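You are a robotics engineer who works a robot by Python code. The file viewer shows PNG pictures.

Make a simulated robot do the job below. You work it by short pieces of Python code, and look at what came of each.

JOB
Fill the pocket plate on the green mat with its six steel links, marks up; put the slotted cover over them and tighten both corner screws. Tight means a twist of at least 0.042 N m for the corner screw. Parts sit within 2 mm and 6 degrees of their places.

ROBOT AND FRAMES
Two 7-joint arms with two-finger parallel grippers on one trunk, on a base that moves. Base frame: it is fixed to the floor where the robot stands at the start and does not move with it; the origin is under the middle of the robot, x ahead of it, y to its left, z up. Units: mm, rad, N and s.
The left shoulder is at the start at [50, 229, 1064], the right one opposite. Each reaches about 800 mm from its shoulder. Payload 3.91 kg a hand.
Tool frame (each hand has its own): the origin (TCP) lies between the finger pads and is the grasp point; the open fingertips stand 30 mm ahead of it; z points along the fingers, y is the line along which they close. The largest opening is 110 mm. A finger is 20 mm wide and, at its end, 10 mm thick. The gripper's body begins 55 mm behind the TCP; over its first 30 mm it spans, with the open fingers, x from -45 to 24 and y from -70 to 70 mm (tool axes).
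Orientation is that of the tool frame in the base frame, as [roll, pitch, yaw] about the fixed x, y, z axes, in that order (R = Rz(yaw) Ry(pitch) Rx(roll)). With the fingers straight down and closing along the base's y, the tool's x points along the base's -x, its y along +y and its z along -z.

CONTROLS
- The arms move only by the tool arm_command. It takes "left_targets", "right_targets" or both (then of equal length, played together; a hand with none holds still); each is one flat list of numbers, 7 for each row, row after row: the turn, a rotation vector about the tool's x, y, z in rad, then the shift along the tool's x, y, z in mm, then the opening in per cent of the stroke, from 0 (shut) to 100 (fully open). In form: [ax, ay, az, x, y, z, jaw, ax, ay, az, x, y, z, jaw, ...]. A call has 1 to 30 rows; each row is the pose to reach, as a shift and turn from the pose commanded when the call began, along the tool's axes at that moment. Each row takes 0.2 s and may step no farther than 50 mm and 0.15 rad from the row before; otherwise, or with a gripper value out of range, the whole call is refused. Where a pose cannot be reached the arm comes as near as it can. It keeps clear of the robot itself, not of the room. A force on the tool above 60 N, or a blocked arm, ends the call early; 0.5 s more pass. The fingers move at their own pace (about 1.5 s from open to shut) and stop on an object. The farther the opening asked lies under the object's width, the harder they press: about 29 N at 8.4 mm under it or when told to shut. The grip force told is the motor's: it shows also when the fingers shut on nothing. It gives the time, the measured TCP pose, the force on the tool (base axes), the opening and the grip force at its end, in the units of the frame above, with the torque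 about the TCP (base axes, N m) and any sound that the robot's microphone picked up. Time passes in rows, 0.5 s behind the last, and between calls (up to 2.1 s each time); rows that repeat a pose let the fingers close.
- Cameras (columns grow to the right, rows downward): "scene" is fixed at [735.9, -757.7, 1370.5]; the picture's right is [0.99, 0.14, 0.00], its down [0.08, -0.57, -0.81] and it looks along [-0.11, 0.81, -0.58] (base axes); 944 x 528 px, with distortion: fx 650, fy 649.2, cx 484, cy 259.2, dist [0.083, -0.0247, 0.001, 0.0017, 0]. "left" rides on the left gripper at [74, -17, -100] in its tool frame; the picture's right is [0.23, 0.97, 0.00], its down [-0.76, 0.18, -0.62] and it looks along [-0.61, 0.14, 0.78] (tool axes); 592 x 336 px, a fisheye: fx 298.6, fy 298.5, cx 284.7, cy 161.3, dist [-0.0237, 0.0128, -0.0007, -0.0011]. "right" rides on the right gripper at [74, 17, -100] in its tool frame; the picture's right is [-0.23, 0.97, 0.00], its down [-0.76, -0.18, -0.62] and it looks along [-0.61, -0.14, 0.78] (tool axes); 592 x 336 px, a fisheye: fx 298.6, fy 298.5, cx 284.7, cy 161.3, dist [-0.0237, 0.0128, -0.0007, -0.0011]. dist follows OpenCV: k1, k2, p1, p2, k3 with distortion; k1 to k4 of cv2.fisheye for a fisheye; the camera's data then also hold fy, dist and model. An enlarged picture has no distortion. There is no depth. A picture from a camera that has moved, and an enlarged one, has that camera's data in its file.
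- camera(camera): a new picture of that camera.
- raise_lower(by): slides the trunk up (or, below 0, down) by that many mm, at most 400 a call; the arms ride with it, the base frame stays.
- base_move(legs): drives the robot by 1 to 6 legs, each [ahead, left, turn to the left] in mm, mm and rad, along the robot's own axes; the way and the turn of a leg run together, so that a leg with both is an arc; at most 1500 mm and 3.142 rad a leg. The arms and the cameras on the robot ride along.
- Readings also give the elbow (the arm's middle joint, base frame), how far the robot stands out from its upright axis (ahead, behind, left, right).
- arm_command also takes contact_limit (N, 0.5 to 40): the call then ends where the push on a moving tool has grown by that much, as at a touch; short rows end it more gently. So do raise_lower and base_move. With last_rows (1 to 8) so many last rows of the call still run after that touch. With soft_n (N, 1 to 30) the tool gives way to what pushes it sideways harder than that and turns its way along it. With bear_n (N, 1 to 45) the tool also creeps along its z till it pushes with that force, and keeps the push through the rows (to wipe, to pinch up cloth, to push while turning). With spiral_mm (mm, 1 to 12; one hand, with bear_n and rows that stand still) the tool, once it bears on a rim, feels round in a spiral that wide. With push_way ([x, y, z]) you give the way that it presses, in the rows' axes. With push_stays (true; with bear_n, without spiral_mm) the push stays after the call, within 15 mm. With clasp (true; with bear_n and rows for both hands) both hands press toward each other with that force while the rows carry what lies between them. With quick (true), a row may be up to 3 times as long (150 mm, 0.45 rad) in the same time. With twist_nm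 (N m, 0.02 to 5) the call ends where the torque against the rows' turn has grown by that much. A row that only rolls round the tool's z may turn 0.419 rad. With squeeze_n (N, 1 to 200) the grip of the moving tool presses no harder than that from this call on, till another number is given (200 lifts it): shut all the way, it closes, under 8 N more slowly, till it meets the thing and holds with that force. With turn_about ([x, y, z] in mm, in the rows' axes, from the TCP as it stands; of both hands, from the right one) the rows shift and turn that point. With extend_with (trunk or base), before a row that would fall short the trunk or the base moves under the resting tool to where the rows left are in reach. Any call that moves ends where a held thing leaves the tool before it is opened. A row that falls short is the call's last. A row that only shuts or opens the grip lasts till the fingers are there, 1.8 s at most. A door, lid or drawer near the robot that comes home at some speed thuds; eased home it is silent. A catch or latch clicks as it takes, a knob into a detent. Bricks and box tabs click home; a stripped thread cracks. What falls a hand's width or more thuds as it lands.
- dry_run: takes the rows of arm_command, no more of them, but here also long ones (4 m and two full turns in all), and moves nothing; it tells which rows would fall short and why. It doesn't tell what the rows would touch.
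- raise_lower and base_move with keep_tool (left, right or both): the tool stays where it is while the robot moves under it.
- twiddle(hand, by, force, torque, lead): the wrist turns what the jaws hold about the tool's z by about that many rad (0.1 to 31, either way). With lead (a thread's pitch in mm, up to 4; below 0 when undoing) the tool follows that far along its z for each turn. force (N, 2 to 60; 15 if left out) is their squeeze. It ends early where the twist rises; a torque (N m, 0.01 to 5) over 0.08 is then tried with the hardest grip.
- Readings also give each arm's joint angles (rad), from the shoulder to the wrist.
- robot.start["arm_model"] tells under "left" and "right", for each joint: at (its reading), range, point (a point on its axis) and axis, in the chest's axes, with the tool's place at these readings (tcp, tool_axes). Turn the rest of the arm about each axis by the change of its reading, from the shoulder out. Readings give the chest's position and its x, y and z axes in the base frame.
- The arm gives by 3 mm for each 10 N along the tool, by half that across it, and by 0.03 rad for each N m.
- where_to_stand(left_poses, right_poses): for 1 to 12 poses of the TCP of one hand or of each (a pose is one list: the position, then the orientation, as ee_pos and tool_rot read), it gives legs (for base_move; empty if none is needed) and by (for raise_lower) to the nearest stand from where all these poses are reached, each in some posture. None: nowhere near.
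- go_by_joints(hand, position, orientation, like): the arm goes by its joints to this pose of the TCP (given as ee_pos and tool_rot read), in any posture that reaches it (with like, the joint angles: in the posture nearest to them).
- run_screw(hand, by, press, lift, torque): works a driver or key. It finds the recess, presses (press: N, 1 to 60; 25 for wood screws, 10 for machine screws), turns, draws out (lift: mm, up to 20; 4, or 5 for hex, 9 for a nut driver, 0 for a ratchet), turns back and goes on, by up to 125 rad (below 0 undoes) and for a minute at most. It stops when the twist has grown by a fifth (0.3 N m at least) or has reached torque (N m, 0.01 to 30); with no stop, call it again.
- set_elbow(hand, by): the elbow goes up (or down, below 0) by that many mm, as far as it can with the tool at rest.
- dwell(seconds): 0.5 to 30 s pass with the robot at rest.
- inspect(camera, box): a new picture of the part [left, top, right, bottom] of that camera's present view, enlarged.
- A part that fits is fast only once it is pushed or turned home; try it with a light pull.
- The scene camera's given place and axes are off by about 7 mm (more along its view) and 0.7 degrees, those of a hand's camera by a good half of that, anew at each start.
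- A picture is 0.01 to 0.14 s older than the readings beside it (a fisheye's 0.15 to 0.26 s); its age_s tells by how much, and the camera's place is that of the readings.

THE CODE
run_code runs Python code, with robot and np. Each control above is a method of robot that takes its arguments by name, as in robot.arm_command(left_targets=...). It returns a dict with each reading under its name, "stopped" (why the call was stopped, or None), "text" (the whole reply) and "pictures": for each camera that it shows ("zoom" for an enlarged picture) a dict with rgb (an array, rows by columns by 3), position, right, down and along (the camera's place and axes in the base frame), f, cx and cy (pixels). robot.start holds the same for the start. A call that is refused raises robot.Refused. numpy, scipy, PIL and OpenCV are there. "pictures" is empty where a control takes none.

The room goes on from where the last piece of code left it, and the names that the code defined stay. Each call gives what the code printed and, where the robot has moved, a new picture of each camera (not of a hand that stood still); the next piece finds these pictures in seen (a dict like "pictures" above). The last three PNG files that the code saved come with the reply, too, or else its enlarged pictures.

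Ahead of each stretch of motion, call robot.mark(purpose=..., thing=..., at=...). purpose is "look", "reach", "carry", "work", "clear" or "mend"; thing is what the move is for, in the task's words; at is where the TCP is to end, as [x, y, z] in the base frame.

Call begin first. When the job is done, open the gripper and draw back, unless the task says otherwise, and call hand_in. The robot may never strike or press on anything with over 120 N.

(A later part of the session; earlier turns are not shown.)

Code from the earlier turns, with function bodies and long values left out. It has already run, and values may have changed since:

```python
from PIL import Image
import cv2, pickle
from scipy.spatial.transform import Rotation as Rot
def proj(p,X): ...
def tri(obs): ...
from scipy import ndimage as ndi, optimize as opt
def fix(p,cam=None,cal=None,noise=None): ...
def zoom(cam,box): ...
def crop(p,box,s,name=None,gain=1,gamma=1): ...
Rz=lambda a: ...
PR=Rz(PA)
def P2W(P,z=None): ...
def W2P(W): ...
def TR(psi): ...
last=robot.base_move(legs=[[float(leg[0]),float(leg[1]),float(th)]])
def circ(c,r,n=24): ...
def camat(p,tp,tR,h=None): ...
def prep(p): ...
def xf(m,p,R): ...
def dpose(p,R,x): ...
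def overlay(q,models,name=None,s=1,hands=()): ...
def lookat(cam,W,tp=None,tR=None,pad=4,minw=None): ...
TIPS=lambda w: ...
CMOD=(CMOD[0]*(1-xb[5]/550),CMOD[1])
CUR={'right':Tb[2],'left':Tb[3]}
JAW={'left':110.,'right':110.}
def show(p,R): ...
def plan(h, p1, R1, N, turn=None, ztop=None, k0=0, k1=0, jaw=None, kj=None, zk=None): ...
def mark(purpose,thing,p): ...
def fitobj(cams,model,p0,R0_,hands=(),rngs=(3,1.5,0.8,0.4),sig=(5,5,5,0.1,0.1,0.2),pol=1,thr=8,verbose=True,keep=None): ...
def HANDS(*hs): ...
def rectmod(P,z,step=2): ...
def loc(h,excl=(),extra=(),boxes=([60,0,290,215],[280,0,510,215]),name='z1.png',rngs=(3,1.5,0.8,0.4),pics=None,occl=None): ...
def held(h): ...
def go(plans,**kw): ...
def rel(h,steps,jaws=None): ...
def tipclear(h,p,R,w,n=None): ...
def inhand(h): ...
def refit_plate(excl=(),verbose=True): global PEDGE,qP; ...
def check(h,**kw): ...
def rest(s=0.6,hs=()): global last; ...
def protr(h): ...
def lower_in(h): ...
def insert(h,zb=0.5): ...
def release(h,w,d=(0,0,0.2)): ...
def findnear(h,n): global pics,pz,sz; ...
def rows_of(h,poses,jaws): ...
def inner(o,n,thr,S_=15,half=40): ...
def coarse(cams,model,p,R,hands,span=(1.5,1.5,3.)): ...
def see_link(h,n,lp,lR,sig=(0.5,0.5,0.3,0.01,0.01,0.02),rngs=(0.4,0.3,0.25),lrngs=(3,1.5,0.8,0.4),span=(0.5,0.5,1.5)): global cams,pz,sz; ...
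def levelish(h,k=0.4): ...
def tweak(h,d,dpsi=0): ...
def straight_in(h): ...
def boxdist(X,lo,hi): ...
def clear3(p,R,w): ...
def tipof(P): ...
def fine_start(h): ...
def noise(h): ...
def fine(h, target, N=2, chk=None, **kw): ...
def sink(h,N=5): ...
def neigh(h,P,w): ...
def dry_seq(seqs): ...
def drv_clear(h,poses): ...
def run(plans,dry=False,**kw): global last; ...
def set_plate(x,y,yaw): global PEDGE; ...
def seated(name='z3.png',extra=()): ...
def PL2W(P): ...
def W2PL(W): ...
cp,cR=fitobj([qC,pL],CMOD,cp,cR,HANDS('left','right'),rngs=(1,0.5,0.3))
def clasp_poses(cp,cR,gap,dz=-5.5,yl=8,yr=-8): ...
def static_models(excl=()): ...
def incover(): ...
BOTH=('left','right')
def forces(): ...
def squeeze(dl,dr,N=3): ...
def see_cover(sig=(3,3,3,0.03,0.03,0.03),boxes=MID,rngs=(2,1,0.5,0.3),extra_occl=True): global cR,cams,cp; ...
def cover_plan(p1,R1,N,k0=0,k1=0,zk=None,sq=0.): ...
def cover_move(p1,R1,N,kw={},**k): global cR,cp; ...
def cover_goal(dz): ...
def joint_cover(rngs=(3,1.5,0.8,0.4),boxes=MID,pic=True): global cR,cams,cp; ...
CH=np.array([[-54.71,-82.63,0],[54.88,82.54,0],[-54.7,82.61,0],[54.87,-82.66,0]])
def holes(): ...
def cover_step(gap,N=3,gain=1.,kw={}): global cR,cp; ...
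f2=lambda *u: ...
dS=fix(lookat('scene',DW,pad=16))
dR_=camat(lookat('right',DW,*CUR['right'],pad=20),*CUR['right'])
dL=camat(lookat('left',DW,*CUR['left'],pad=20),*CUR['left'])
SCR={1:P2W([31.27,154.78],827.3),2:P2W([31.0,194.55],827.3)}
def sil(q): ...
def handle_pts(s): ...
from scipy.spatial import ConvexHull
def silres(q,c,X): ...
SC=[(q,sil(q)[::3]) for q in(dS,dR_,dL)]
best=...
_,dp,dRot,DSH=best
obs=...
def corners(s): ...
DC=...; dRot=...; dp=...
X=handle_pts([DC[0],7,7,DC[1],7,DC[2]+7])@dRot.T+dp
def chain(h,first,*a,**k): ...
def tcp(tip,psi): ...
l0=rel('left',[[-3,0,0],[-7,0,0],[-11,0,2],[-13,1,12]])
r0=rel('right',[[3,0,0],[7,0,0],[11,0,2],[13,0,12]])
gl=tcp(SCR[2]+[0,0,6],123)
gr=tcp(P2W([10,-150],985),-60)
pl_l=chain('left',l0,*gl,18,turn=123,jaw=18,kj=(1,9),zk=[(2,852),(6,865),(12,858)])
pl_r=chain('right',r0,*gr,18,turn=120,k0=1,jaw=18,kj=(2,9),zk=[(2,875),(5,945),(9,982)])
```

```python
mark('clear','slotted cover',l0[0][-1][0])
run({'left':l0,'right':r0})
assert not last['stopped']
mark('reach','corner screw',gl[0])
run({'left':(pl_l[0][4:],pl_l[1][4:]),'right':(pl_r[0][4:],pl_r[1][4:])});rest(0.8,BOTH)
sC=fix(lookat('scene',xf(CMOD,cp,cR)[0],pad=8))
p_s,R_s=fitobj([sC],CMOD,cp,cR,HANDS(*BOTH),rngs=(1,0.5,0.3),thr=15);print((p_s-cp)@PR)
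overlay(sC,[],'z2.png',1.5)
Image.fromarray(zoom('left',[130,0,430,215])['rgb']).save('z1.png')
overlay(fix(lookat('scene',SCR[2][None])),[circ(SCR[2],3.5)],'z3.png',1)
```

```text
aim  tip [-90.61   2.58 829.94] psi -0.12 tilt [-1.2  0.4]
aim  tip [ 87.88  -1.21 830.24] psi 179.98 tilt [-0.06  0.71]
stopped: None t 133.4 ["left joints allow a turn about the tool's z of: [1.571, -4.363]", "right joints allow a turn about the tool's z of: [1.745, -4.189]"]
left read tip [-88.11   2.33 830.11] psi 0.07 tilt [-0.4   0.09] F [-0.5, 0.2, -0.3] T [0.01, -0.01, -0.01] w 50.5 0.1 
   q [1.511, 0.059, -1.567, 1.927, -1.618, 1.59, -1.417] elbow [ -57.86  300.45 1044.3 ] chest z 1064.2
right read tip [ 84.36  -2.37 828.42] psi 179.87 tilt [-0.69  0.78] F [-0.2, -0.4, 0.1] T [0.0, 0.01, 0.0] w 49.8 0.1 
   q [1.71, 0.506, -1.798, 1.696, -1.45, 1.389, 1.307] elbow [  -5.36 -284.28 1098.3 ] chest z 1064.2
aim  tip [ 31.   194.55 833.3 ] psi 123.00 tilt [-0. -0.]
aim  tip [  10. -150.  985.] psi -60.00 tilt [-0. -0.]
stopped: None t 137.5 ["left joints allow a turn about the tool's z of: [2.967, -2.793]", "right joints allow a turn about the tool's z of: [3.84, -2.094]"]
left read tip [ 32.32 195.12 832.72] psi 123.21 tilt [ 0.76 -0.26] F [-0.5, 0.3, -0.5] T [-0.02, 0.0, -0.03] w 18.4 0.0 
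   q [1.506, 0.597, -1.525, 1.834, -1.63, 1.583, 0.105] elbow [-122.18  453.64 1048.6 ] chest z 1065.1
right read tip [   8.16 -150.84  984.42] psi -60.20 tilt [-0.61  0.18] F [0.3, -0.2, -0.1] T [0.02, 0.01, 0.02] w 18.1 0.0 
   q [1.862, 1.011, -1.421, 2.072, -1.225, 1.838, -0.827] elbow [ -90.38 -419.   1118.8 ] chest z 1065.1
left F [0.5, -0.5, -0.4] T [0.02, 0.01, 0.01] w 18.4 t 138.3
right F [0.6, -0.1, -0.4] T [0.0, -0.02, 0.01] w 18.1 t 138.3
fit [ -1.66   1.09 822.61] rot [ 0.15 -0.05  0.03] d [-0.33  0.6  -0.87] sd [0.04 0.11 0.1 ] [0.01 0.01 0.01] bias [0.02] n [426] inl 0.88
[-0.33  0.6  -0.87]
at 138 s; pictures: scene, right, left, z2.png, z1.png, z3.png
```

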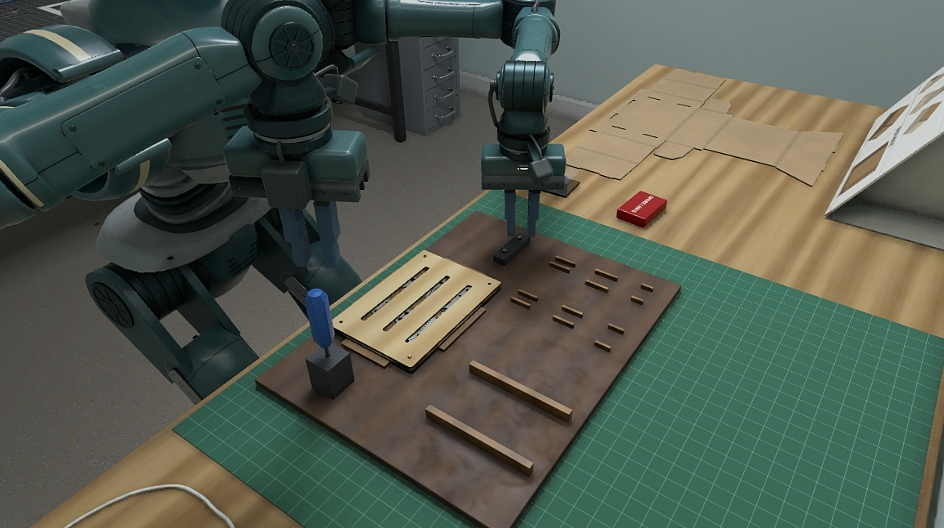

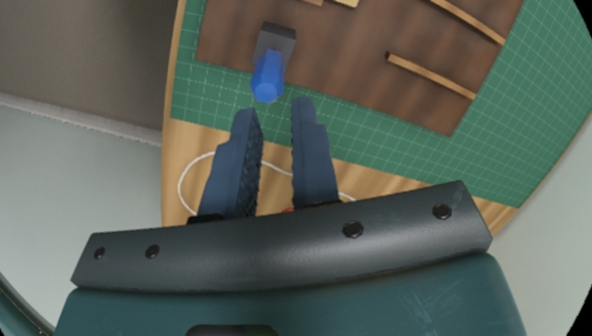

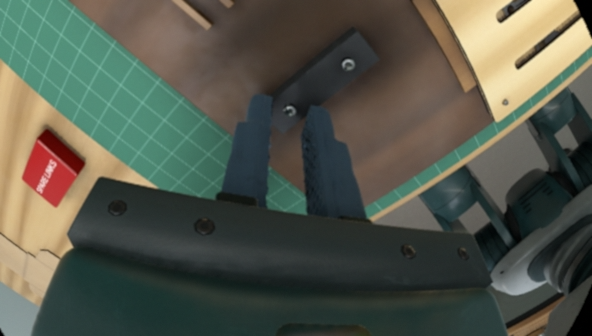

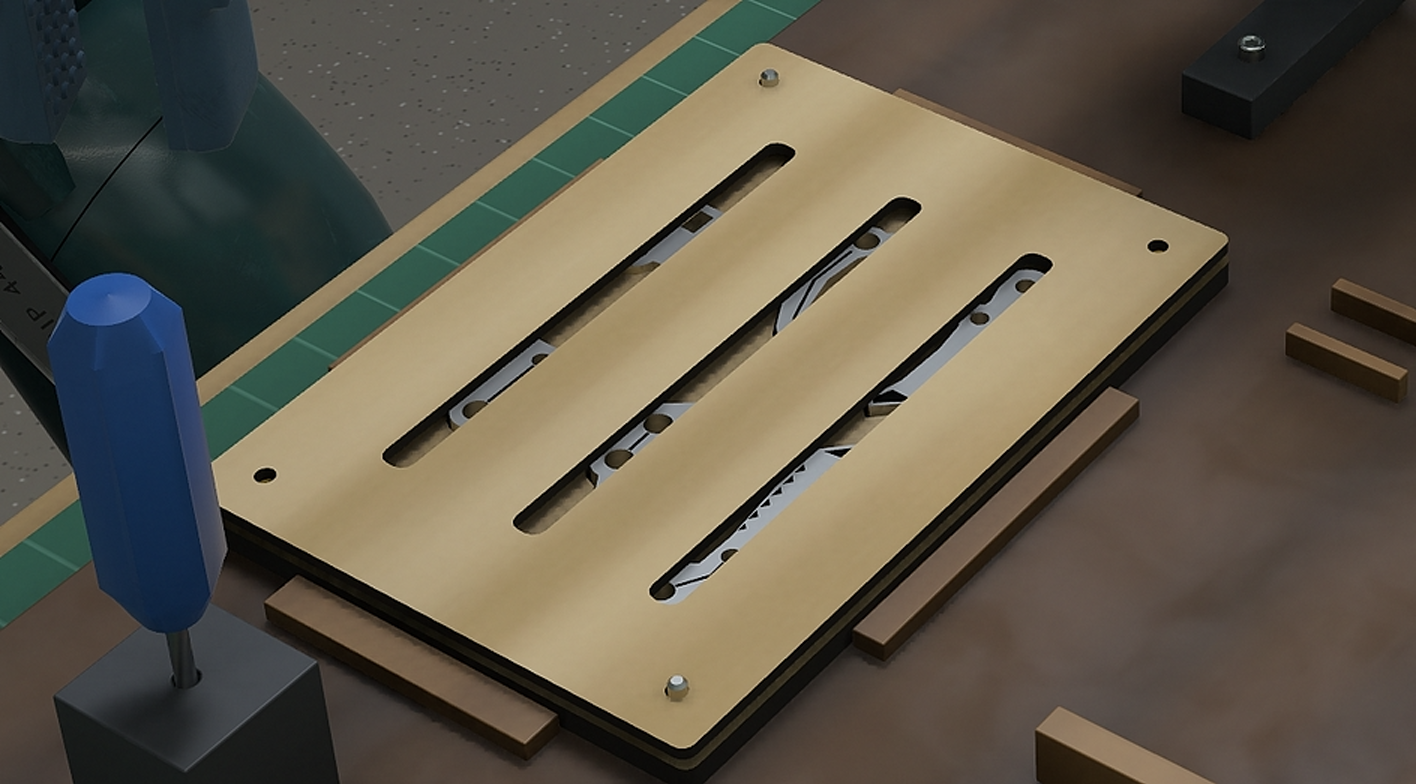

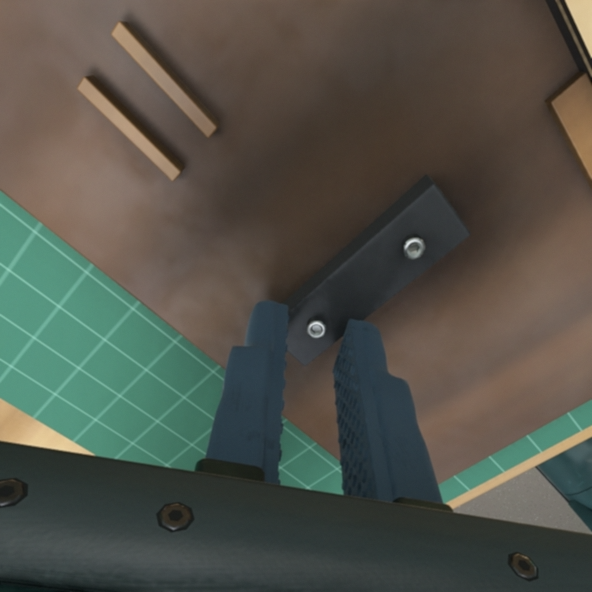

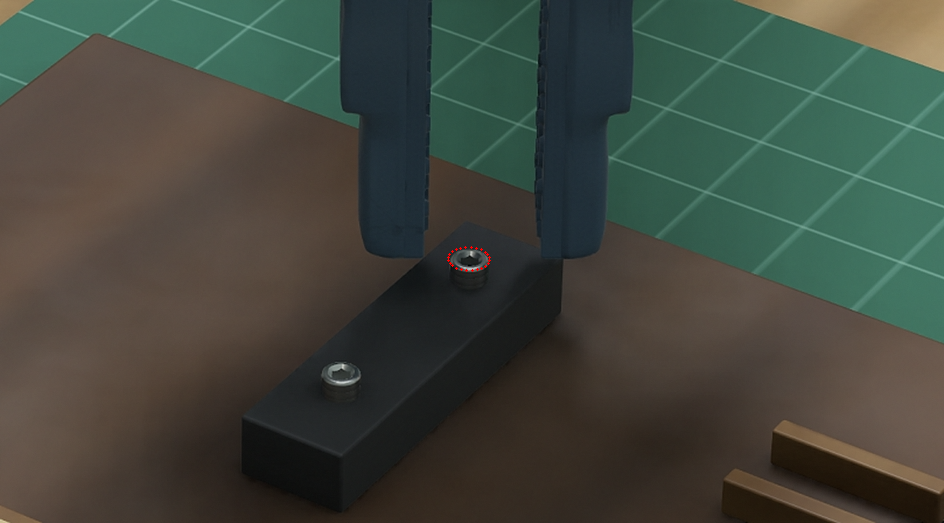

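```python
d=p_s-sC['position'];cp,cR=p_s+d*(823.1-p_s[2])/d[2],R_s;holes()
BLK=rectmod(np.array([[21.4,139.85],[40.85,208.9]]),823.4)
def static_models(excl=()): return [xf(CMOD,cp,cR)]
pics=loc('left',boxes=([20,0,250,215],[220,0,450,215],[400,0,592,190]))
def head_top(q,c,r=3.0,R=np.eye(3),name=None):
    # centre of the bright top ring, on the plane through c
    g=np.arange(-6,6.001,0.05);xx,yy=np.meshgrid(g,g);X=c+np.c_[xx.ravel(),yy.ravel(),0*xx.ravel()]@R.T
    u=proj(q,X).reshape(len(g),len(g),2).astype(np.float32);im=cv2.remap(q['rgb'],u[...,0],u[...,1],cv2.INTER_CUBIC)
    v=im.mean(2).astype(np.float32);rr=np.hypot(xx,yy)[40:-40,40:-40]
    k=np.exp(-((rr-2.8)/0.35)**2);k/=k.sum();k2=np.exp(-((rr-3.9)/0.25)**2);k2/=k2.sum();k3=np.exp(-((rr-1.6)/0.25)**2);k3/=k3.sum()
    s=cv2.filter2D(np.sqrt(v),-1,(k-0.7*k2-0.3*k3).astype(np.float32))[50:-50,50:-50];i,j=np.unravel_index(np.argmax(s),s.shape);i+=50;j+=50
    im=cv2.resize(im,None,fx=2,fy=2,interpolation=cv2.INTER_CUBIC);cv2.circle(im,(2*j,2*i),140,(255,0,0),1);cv2.circle(im,(2*j,2*i),2,(255,0,0),-1);head_top.im=im
    return c+R@[g[j],g[i],0]
ims=[]
for k in(2,1):
    q=camat(lookat('left',SCR[k][None],*CUR['left'],minw=[56,56]),*CUR['left']);c=head_top(q,SCR[k]);ims.append(head_top.im);print(k,W2P(c),(c-SCR[k])@PR,'in tool',(c-CUR['left'][0])@CUR['left'][1])
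Image.fromarray(np.hstack(ims)).save('z2.png')
overlay(fix(lookat('scene',SCR[2][None])),[circ(SCR[2],3.5),xf(TIPS(last['left_grip_width']),*CUR['left'])],'z3.png',1.5)
```

```text
hole minus post (xy, gap under cover): {'A': [-0.35, -0.11, -0.1], 'B': [-0.13, -0.34, -0.04], 'C': [-0.22, -0.09, -0.07], 'D': [-0.3, -0.34, -0.06]}
loc left d [0.63 0.45 0.81] [-0.36 -0.35  0.07] bias [0.13] sd [0.03 0.02 0.02] n 273 489 inl 0.91
seen tip [ 32.26 195.33 833.97] psi 123.09 tilt [ 0.82 -0.25]  vs aim [1.26 0.78 0.67]
2 [ 31.06 194.3  827.3 ] [ 0.06 -0.25  0.  ] in tool [ 0.13  1.63 36.66]
1 [ 31.09 154.69 827.3 ] [-0.18 -0.09  0.  ] in tool [33.33 23.23 36.83]
at 138 s; pictures: z1.png, z2.png, z3.png
```

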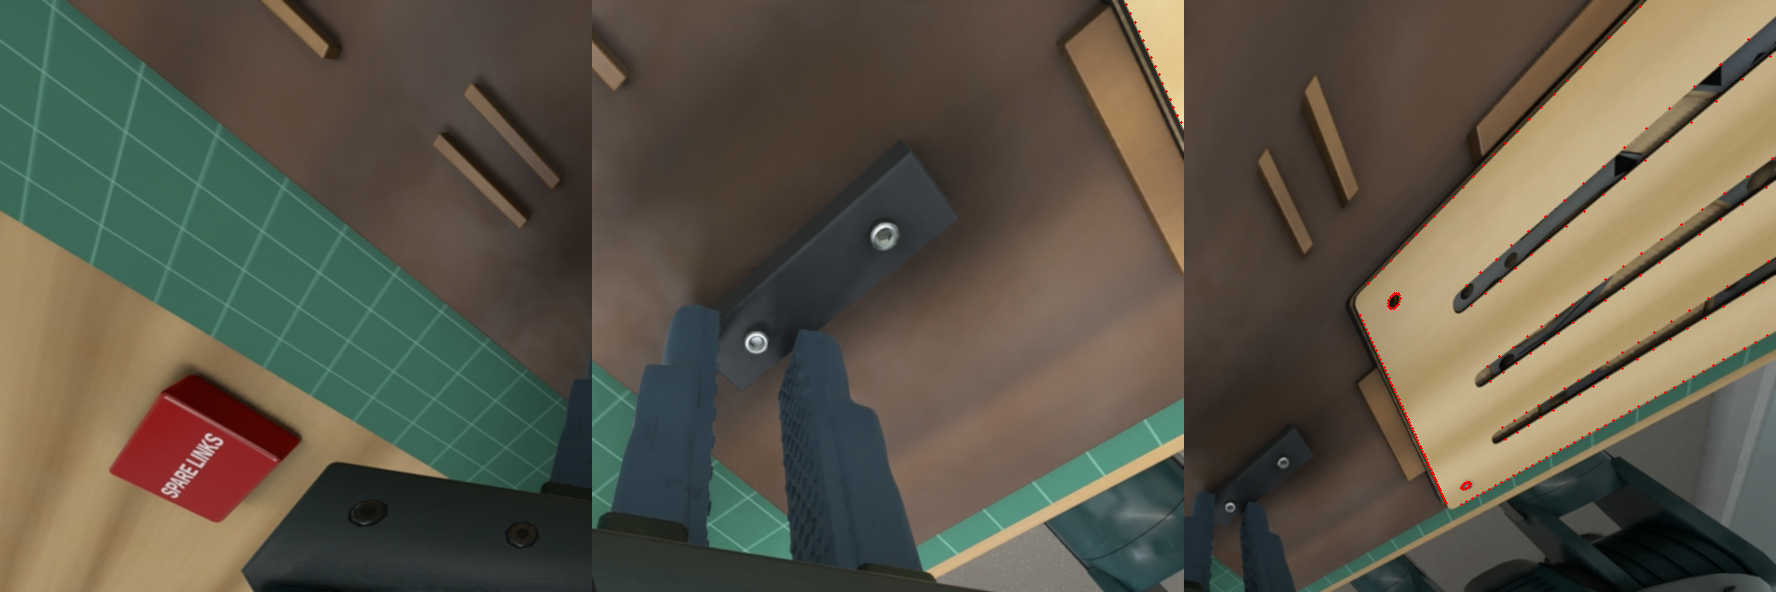

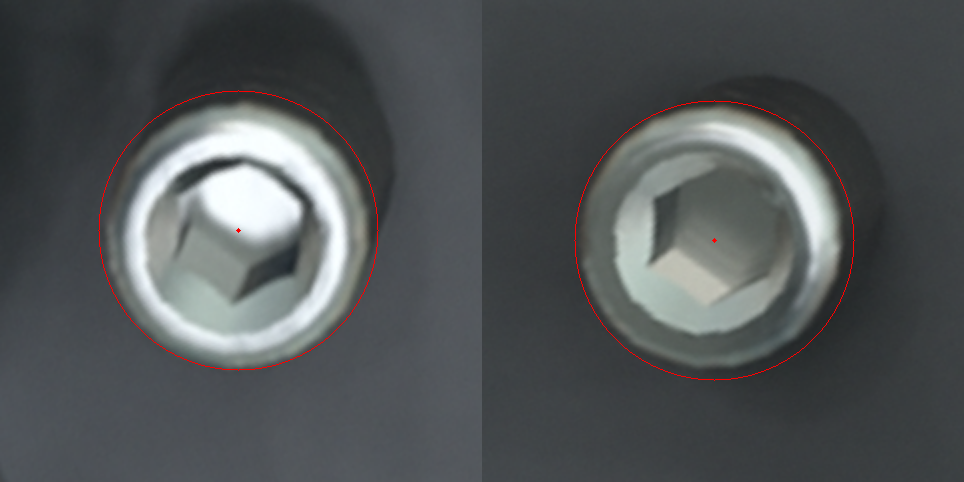

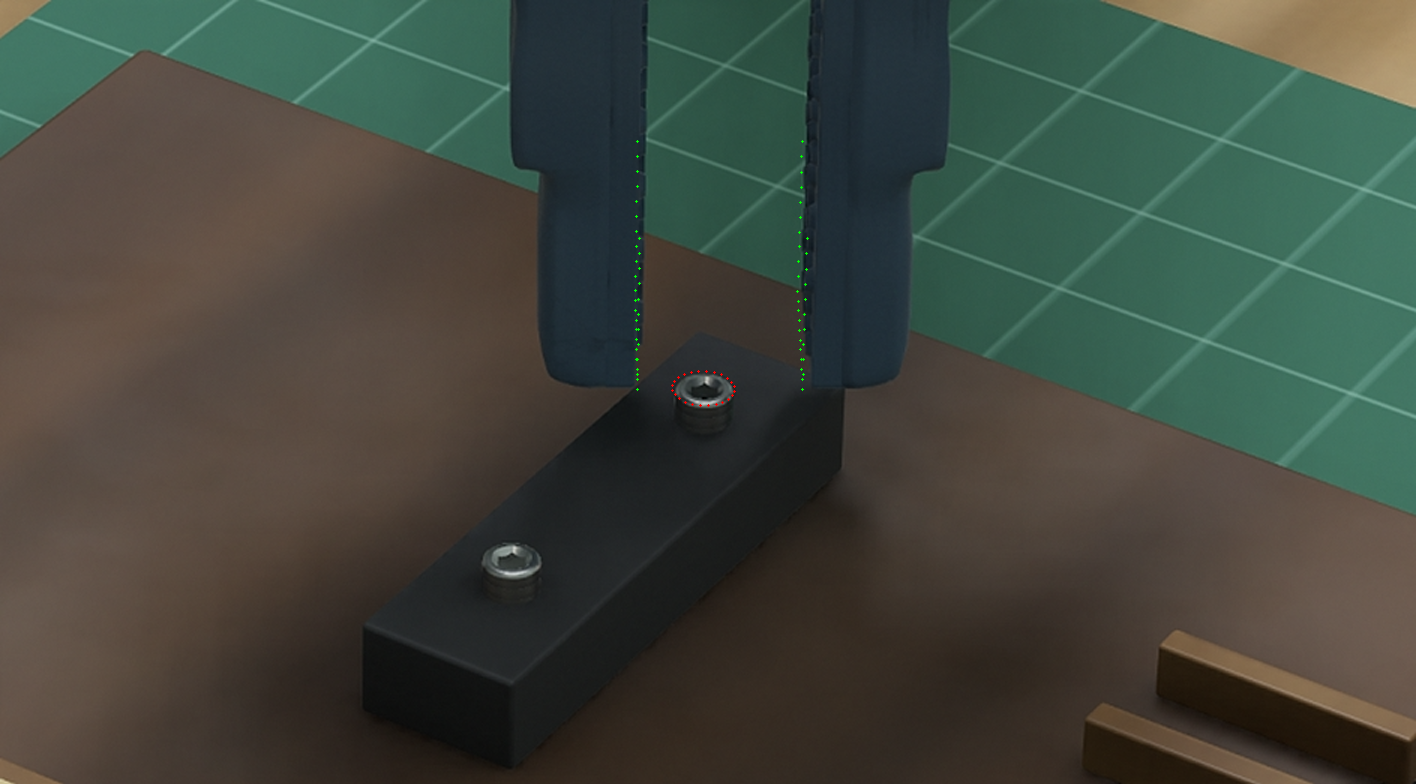

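```python
SCR[2]=P2W([31.0,194.5],827.3);SCR[1]=P2W([31.1,154.75],827.3)
B3=([20,0,250,215],[220,0,450,215],[400,0,592,190])
g=tcp(SCR[2]-[0,0,3.3],123);mark('reach','corner screw',g[0])
go({'left':plan('left',*g,5,k1=2)},contact_limit=4);rest(0.8,['left'])
def see_head(h,c,boxes=B3):
    loc(h,boxes=boxes)
    q=camat(lookat(h,c[None],*CUR[h],minw=[56,56]),*CUR[h]);c2=head_top(q,c);print('head',W2P(c2),'in tool',(c2-CUR[h][0])@CUR[h][1])
    T=xf(TIPS(last[h+'_grip_width']),*CUR[h])
    Image.fromarray(np.hstack([overlay(q,[circ(c2,3.5),T]),cv2.resize(head_top.im,(592,592))])).save('z2.png')
    overlay(fix(lookat('scene',c[None])),[circ(c2,3.5),T],'z3.png',1.5);return c2
c=see_head('left',SCR[2])
```

```text
aim  tip [ 31.  194.5 824. ] psi 123.00 tilt [-0. -0.]
stopped: None t 139.5 ["left joints allow a turn about the tool's z of: [2.967, -2.967]"]
left read tip [ 32.52 194.06 823.8 ] psi 122.98 tilt [ 0.06 -0.03] F [0.2, 0.0, 0.1] T [-0.02, -0.02, -0.01] w 18.4 0.1 
   q [1.491, 0.59, -1.536, 1.826, -1.639, 1.574, 0.099] elbow [-124.2   452.55 1043.8 ] chest z 1065.1
left F [-0.5, 0.7, 1.4] T [0.02, -0.03, -0.01] w 18.4 t 140.3
loc left d [-0.23  0.91 -0.19] [-0.14 -0.03  0.1 ] bias [0.13] sd [0.03 0.02 0.02] n 246 450 inl 0.90
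seen tip [ 31.2  194.94 823.71] psi 123.09 tilt [ 0.11 -0.13]  vs aim [ 0.2   0.44 -0.29]
head [ 30.98 194.43 827.3 ] in tool [ 0.32  0.46 26.41]
at 140 s; pictures: scene, left, z1.png, z2.png, z3.png
```

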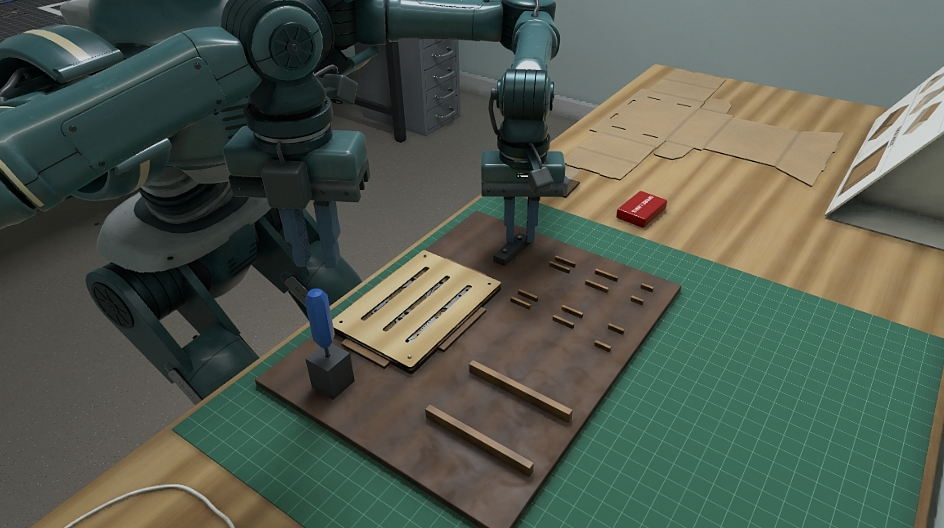

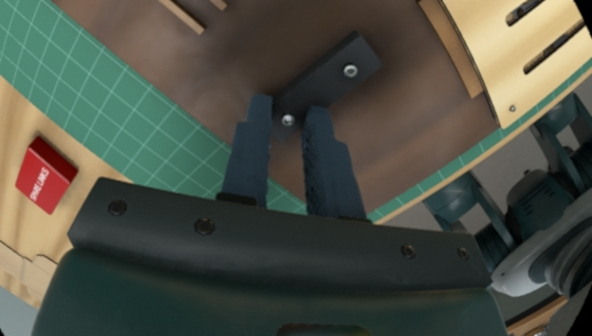

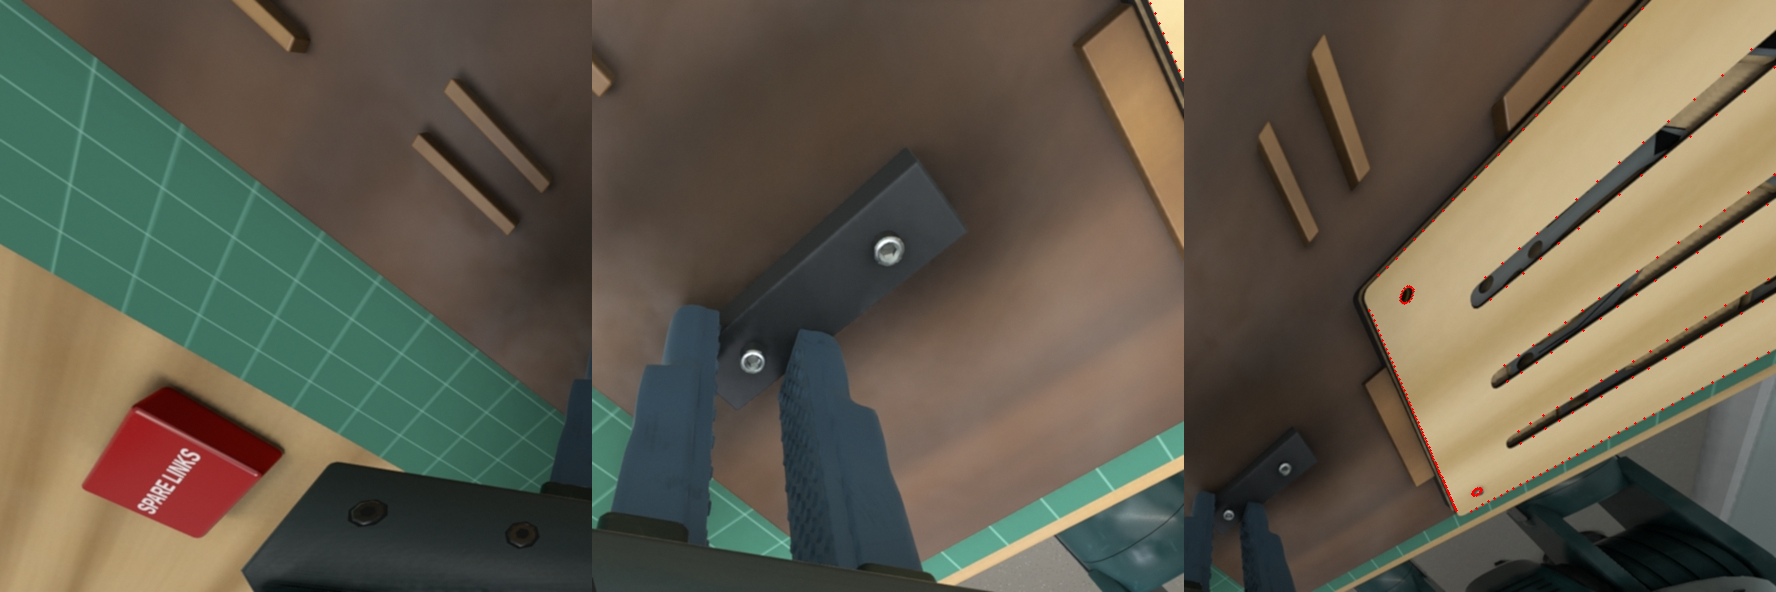

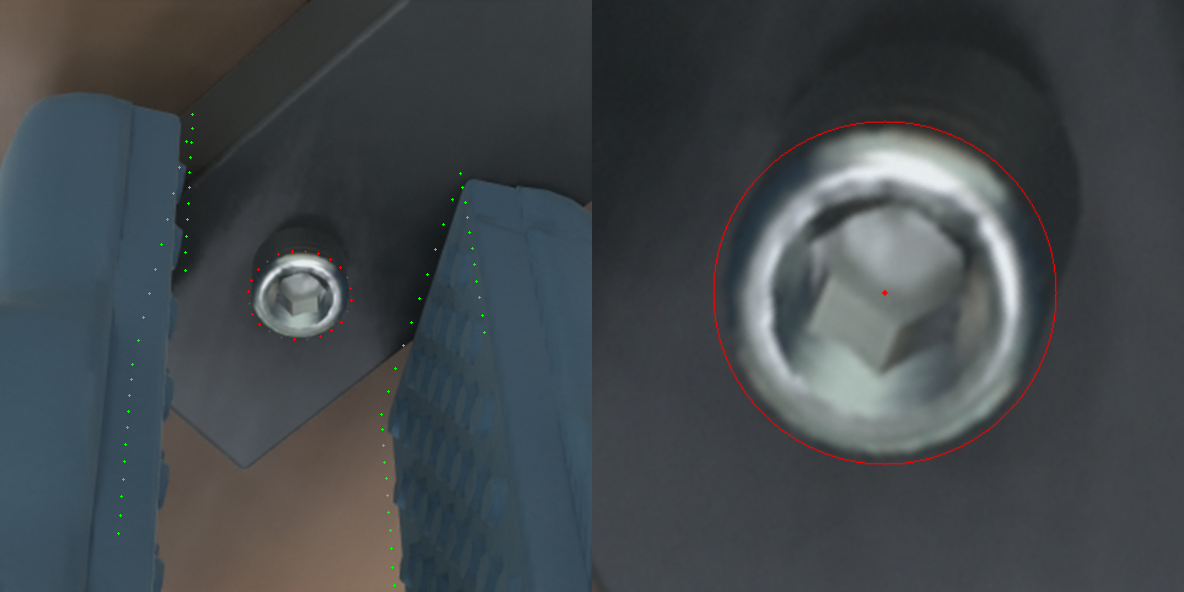

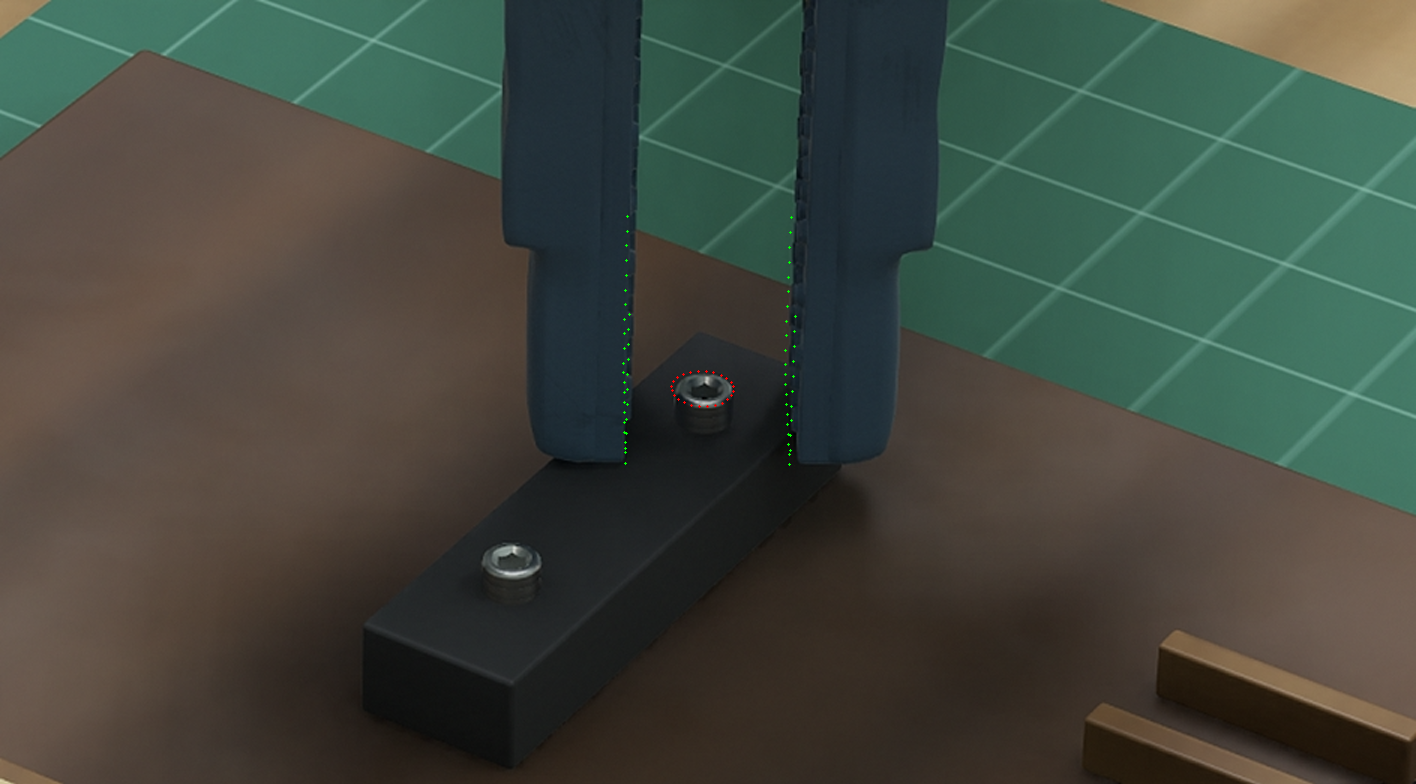

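```python
g=tcp(SCR[2]-[0,0,3.4],123)
run({'left':([g]*4,[18,0,0,0])},squeeze_n=16);rest(0.6,['left'])
c=see_head('left',SCR[2])
```

```text
aim  tip [ 31.  194.5 823.9] psi 123.00 tilt [0. 0.]
stopped: None t 142.0 ["left joints allow a turn about the tool's z of: [2.967, -2.967]"]
left read tip [ 32.61 194.1  823.9 ] psi 122.98 tilt [ 0.06 -0.03] F [0.1, 0.1, 0.0] T [0.01, -0.02, -0.01] w 5.5 17.1 
   q [1.491, 0.59, -1.536, 1.826, -1.639, 1.574, 0.099] elbow [-124.2   452.55 1043.8 ] chest z 1065.1
left F [-0.3, 0.1, -0.2] T [-0.01, -0.02, -0.05] w 5.5 t 142.6
loc left d [-0.27  0.9  -0.18] [-0.14 -0.03  0.1 ] bias [0.12] sd [0.02 0.02 0.02] n 246 463 inl 0.89
seen tip [ 31.21 194.94 823.72] psi 123.09 tilt [ 0.12 -0.13]  vs aim [ 0.21  0.44 -0.18]
head [ 31.7  194.67 827.3 ] in tool [ 0.5  -0.26 26.43]
at 143 s; pictures: scene, left, z1.png, z2.png, z3.png
```

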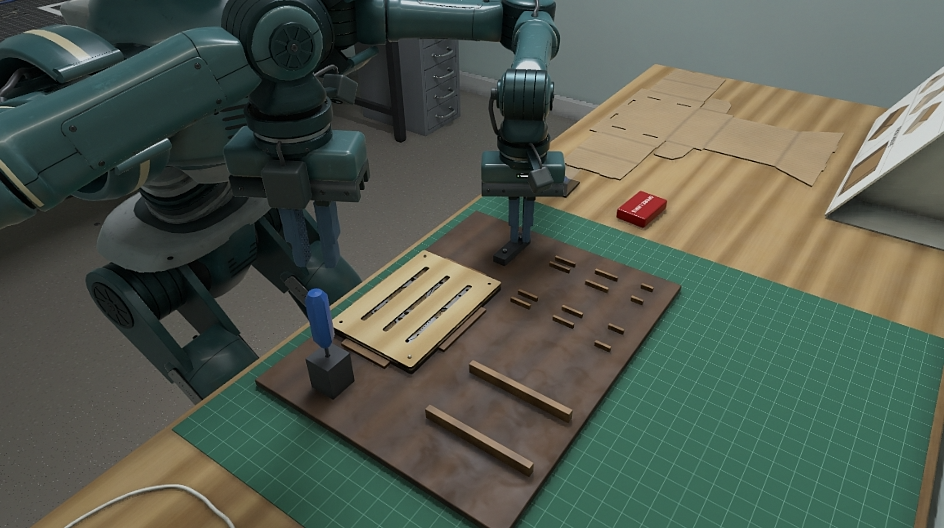

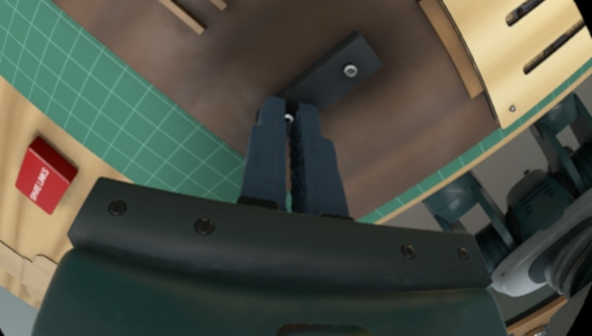

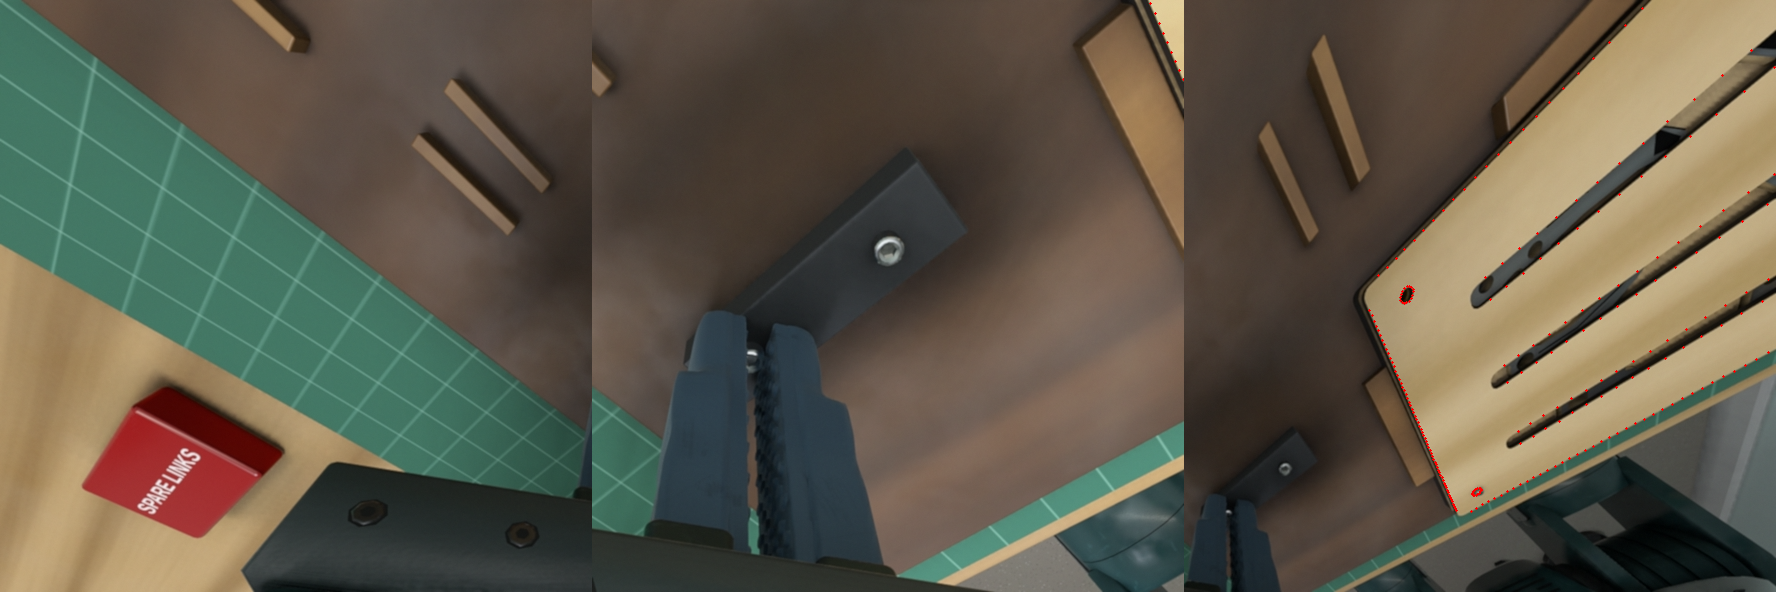

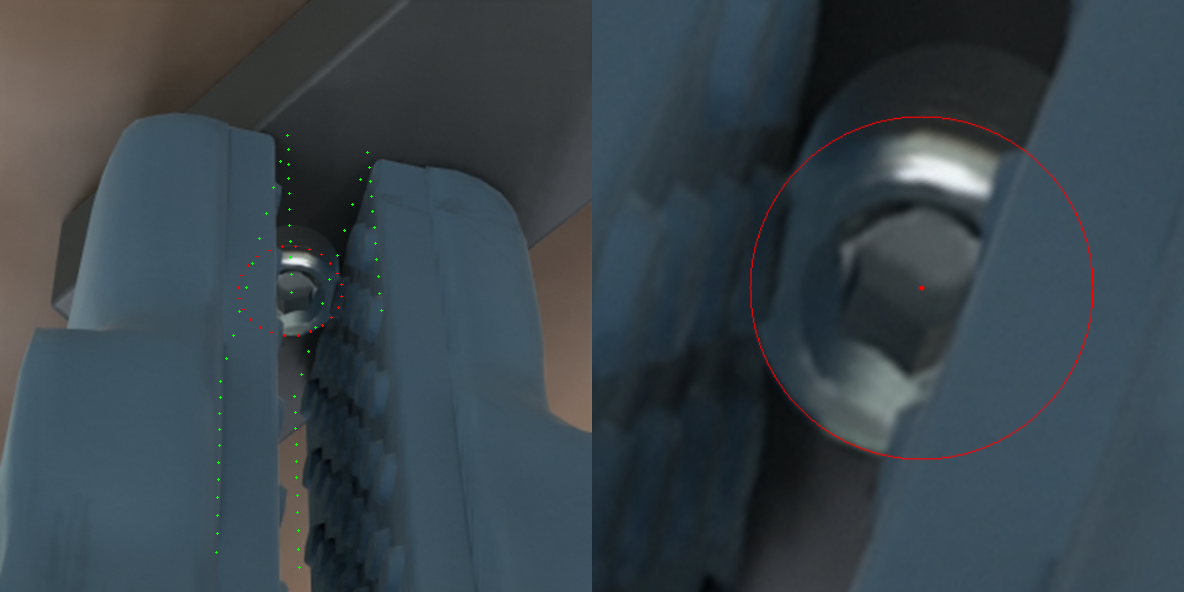

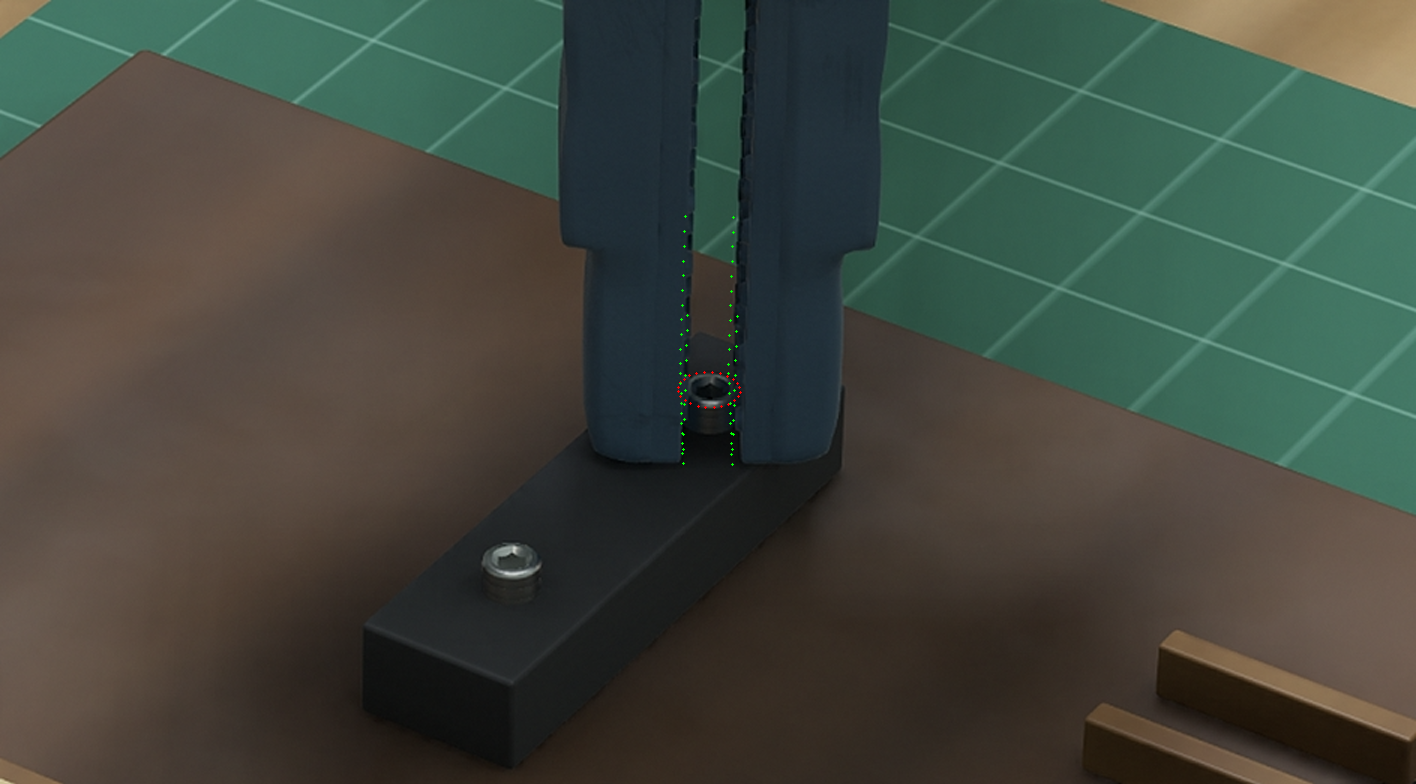

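```python
HOLE={k:cp+cR@c for k,c in zip('ABCD',CH)};print({k:W2P(v) for k,v in HOLE.items()})
g=tcp(HOLE['B']+[0,0,15],124);mark('carry','corner screw',g[0]-[0,0,10])
l0=rel('left',[[0,0,1.5],[0,0,4.5],[0,0,9],[0,0,15],[0,0,21]])
pl=chain('left',l0,*g,11,k1=2,zk=[(1,849),(4,852),(7,848)])
go({'left':pl});rest(0.8,['left'])
B3b=([20,0,250,215],[200,0,430,215],[380,0,592,212])
loc('left',boxes=B3b)
def views(h,ms=[],c=None):
    c=CUR[h][0]+CUR[h][1]@[0,0,35] if c is None else c
    q=camat(lookat(h,c[None],*CUR[h],minw=[48,48]),*CUR[h]);s=fix(lookat('scene',c[None]));u=proj(s,c[None])[0]
    s=prep(crop(s,[u[0]-100,u[1]-100,u[0]+100,u[1]+100],5));overlay(q,ms,'z2.png',2);overlay(s,ms,'z3.png');return q,s
q,s=views('left',[circ(HOLE['B'],2.25)])
```

```text
{'A': array([-55.76, -82.12, 823.02]), 'B': array([ 53.39,  83.34, 823.18]), 'C': array([-56.19,  83.12, 823.09]), 'D': array([ 53.82, -81.86, 823.11])}
aim  tip [ 53.39  83.34 838.18] psi 124.00 tilt [0. 0.]
stopped: None t 146.1 ["left joints allow a turn about the tool's z of: [3.142, -2.793]"]
left read tip [ 53.79  81.88 837.42] psi 124.07 tilt [-0.12  0.12] F [-0.5, 0.6, -0.5] T [0.0, 0.02, -0.01] w 5.5 17.4 
   q [1.543, 0.232, -1.552, 1.578, -1.595, 1.587, 0.23] elbow [ -73.15  356.94 1053.9 ] chest z 1063.3
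left F [0.1, -1.0, -0.1] T [-0.01, 0.01, 0.0] w 5.5 t 146.9
loc left d [0.05 0.45 0.09] [0.03 0.1  0.1 ] bias [0.09] sd [0.03 0.03 0.02] n 524 155 inl 0.65
seen tip [ 53.35  83.01 838.04] psi 124.13 tilt [-0.16  0.05]  vs aim [-0.04 -0.33 -0.14]
at 147 s; pictures: scene, left, z1.png, z2.png, z3.png
```

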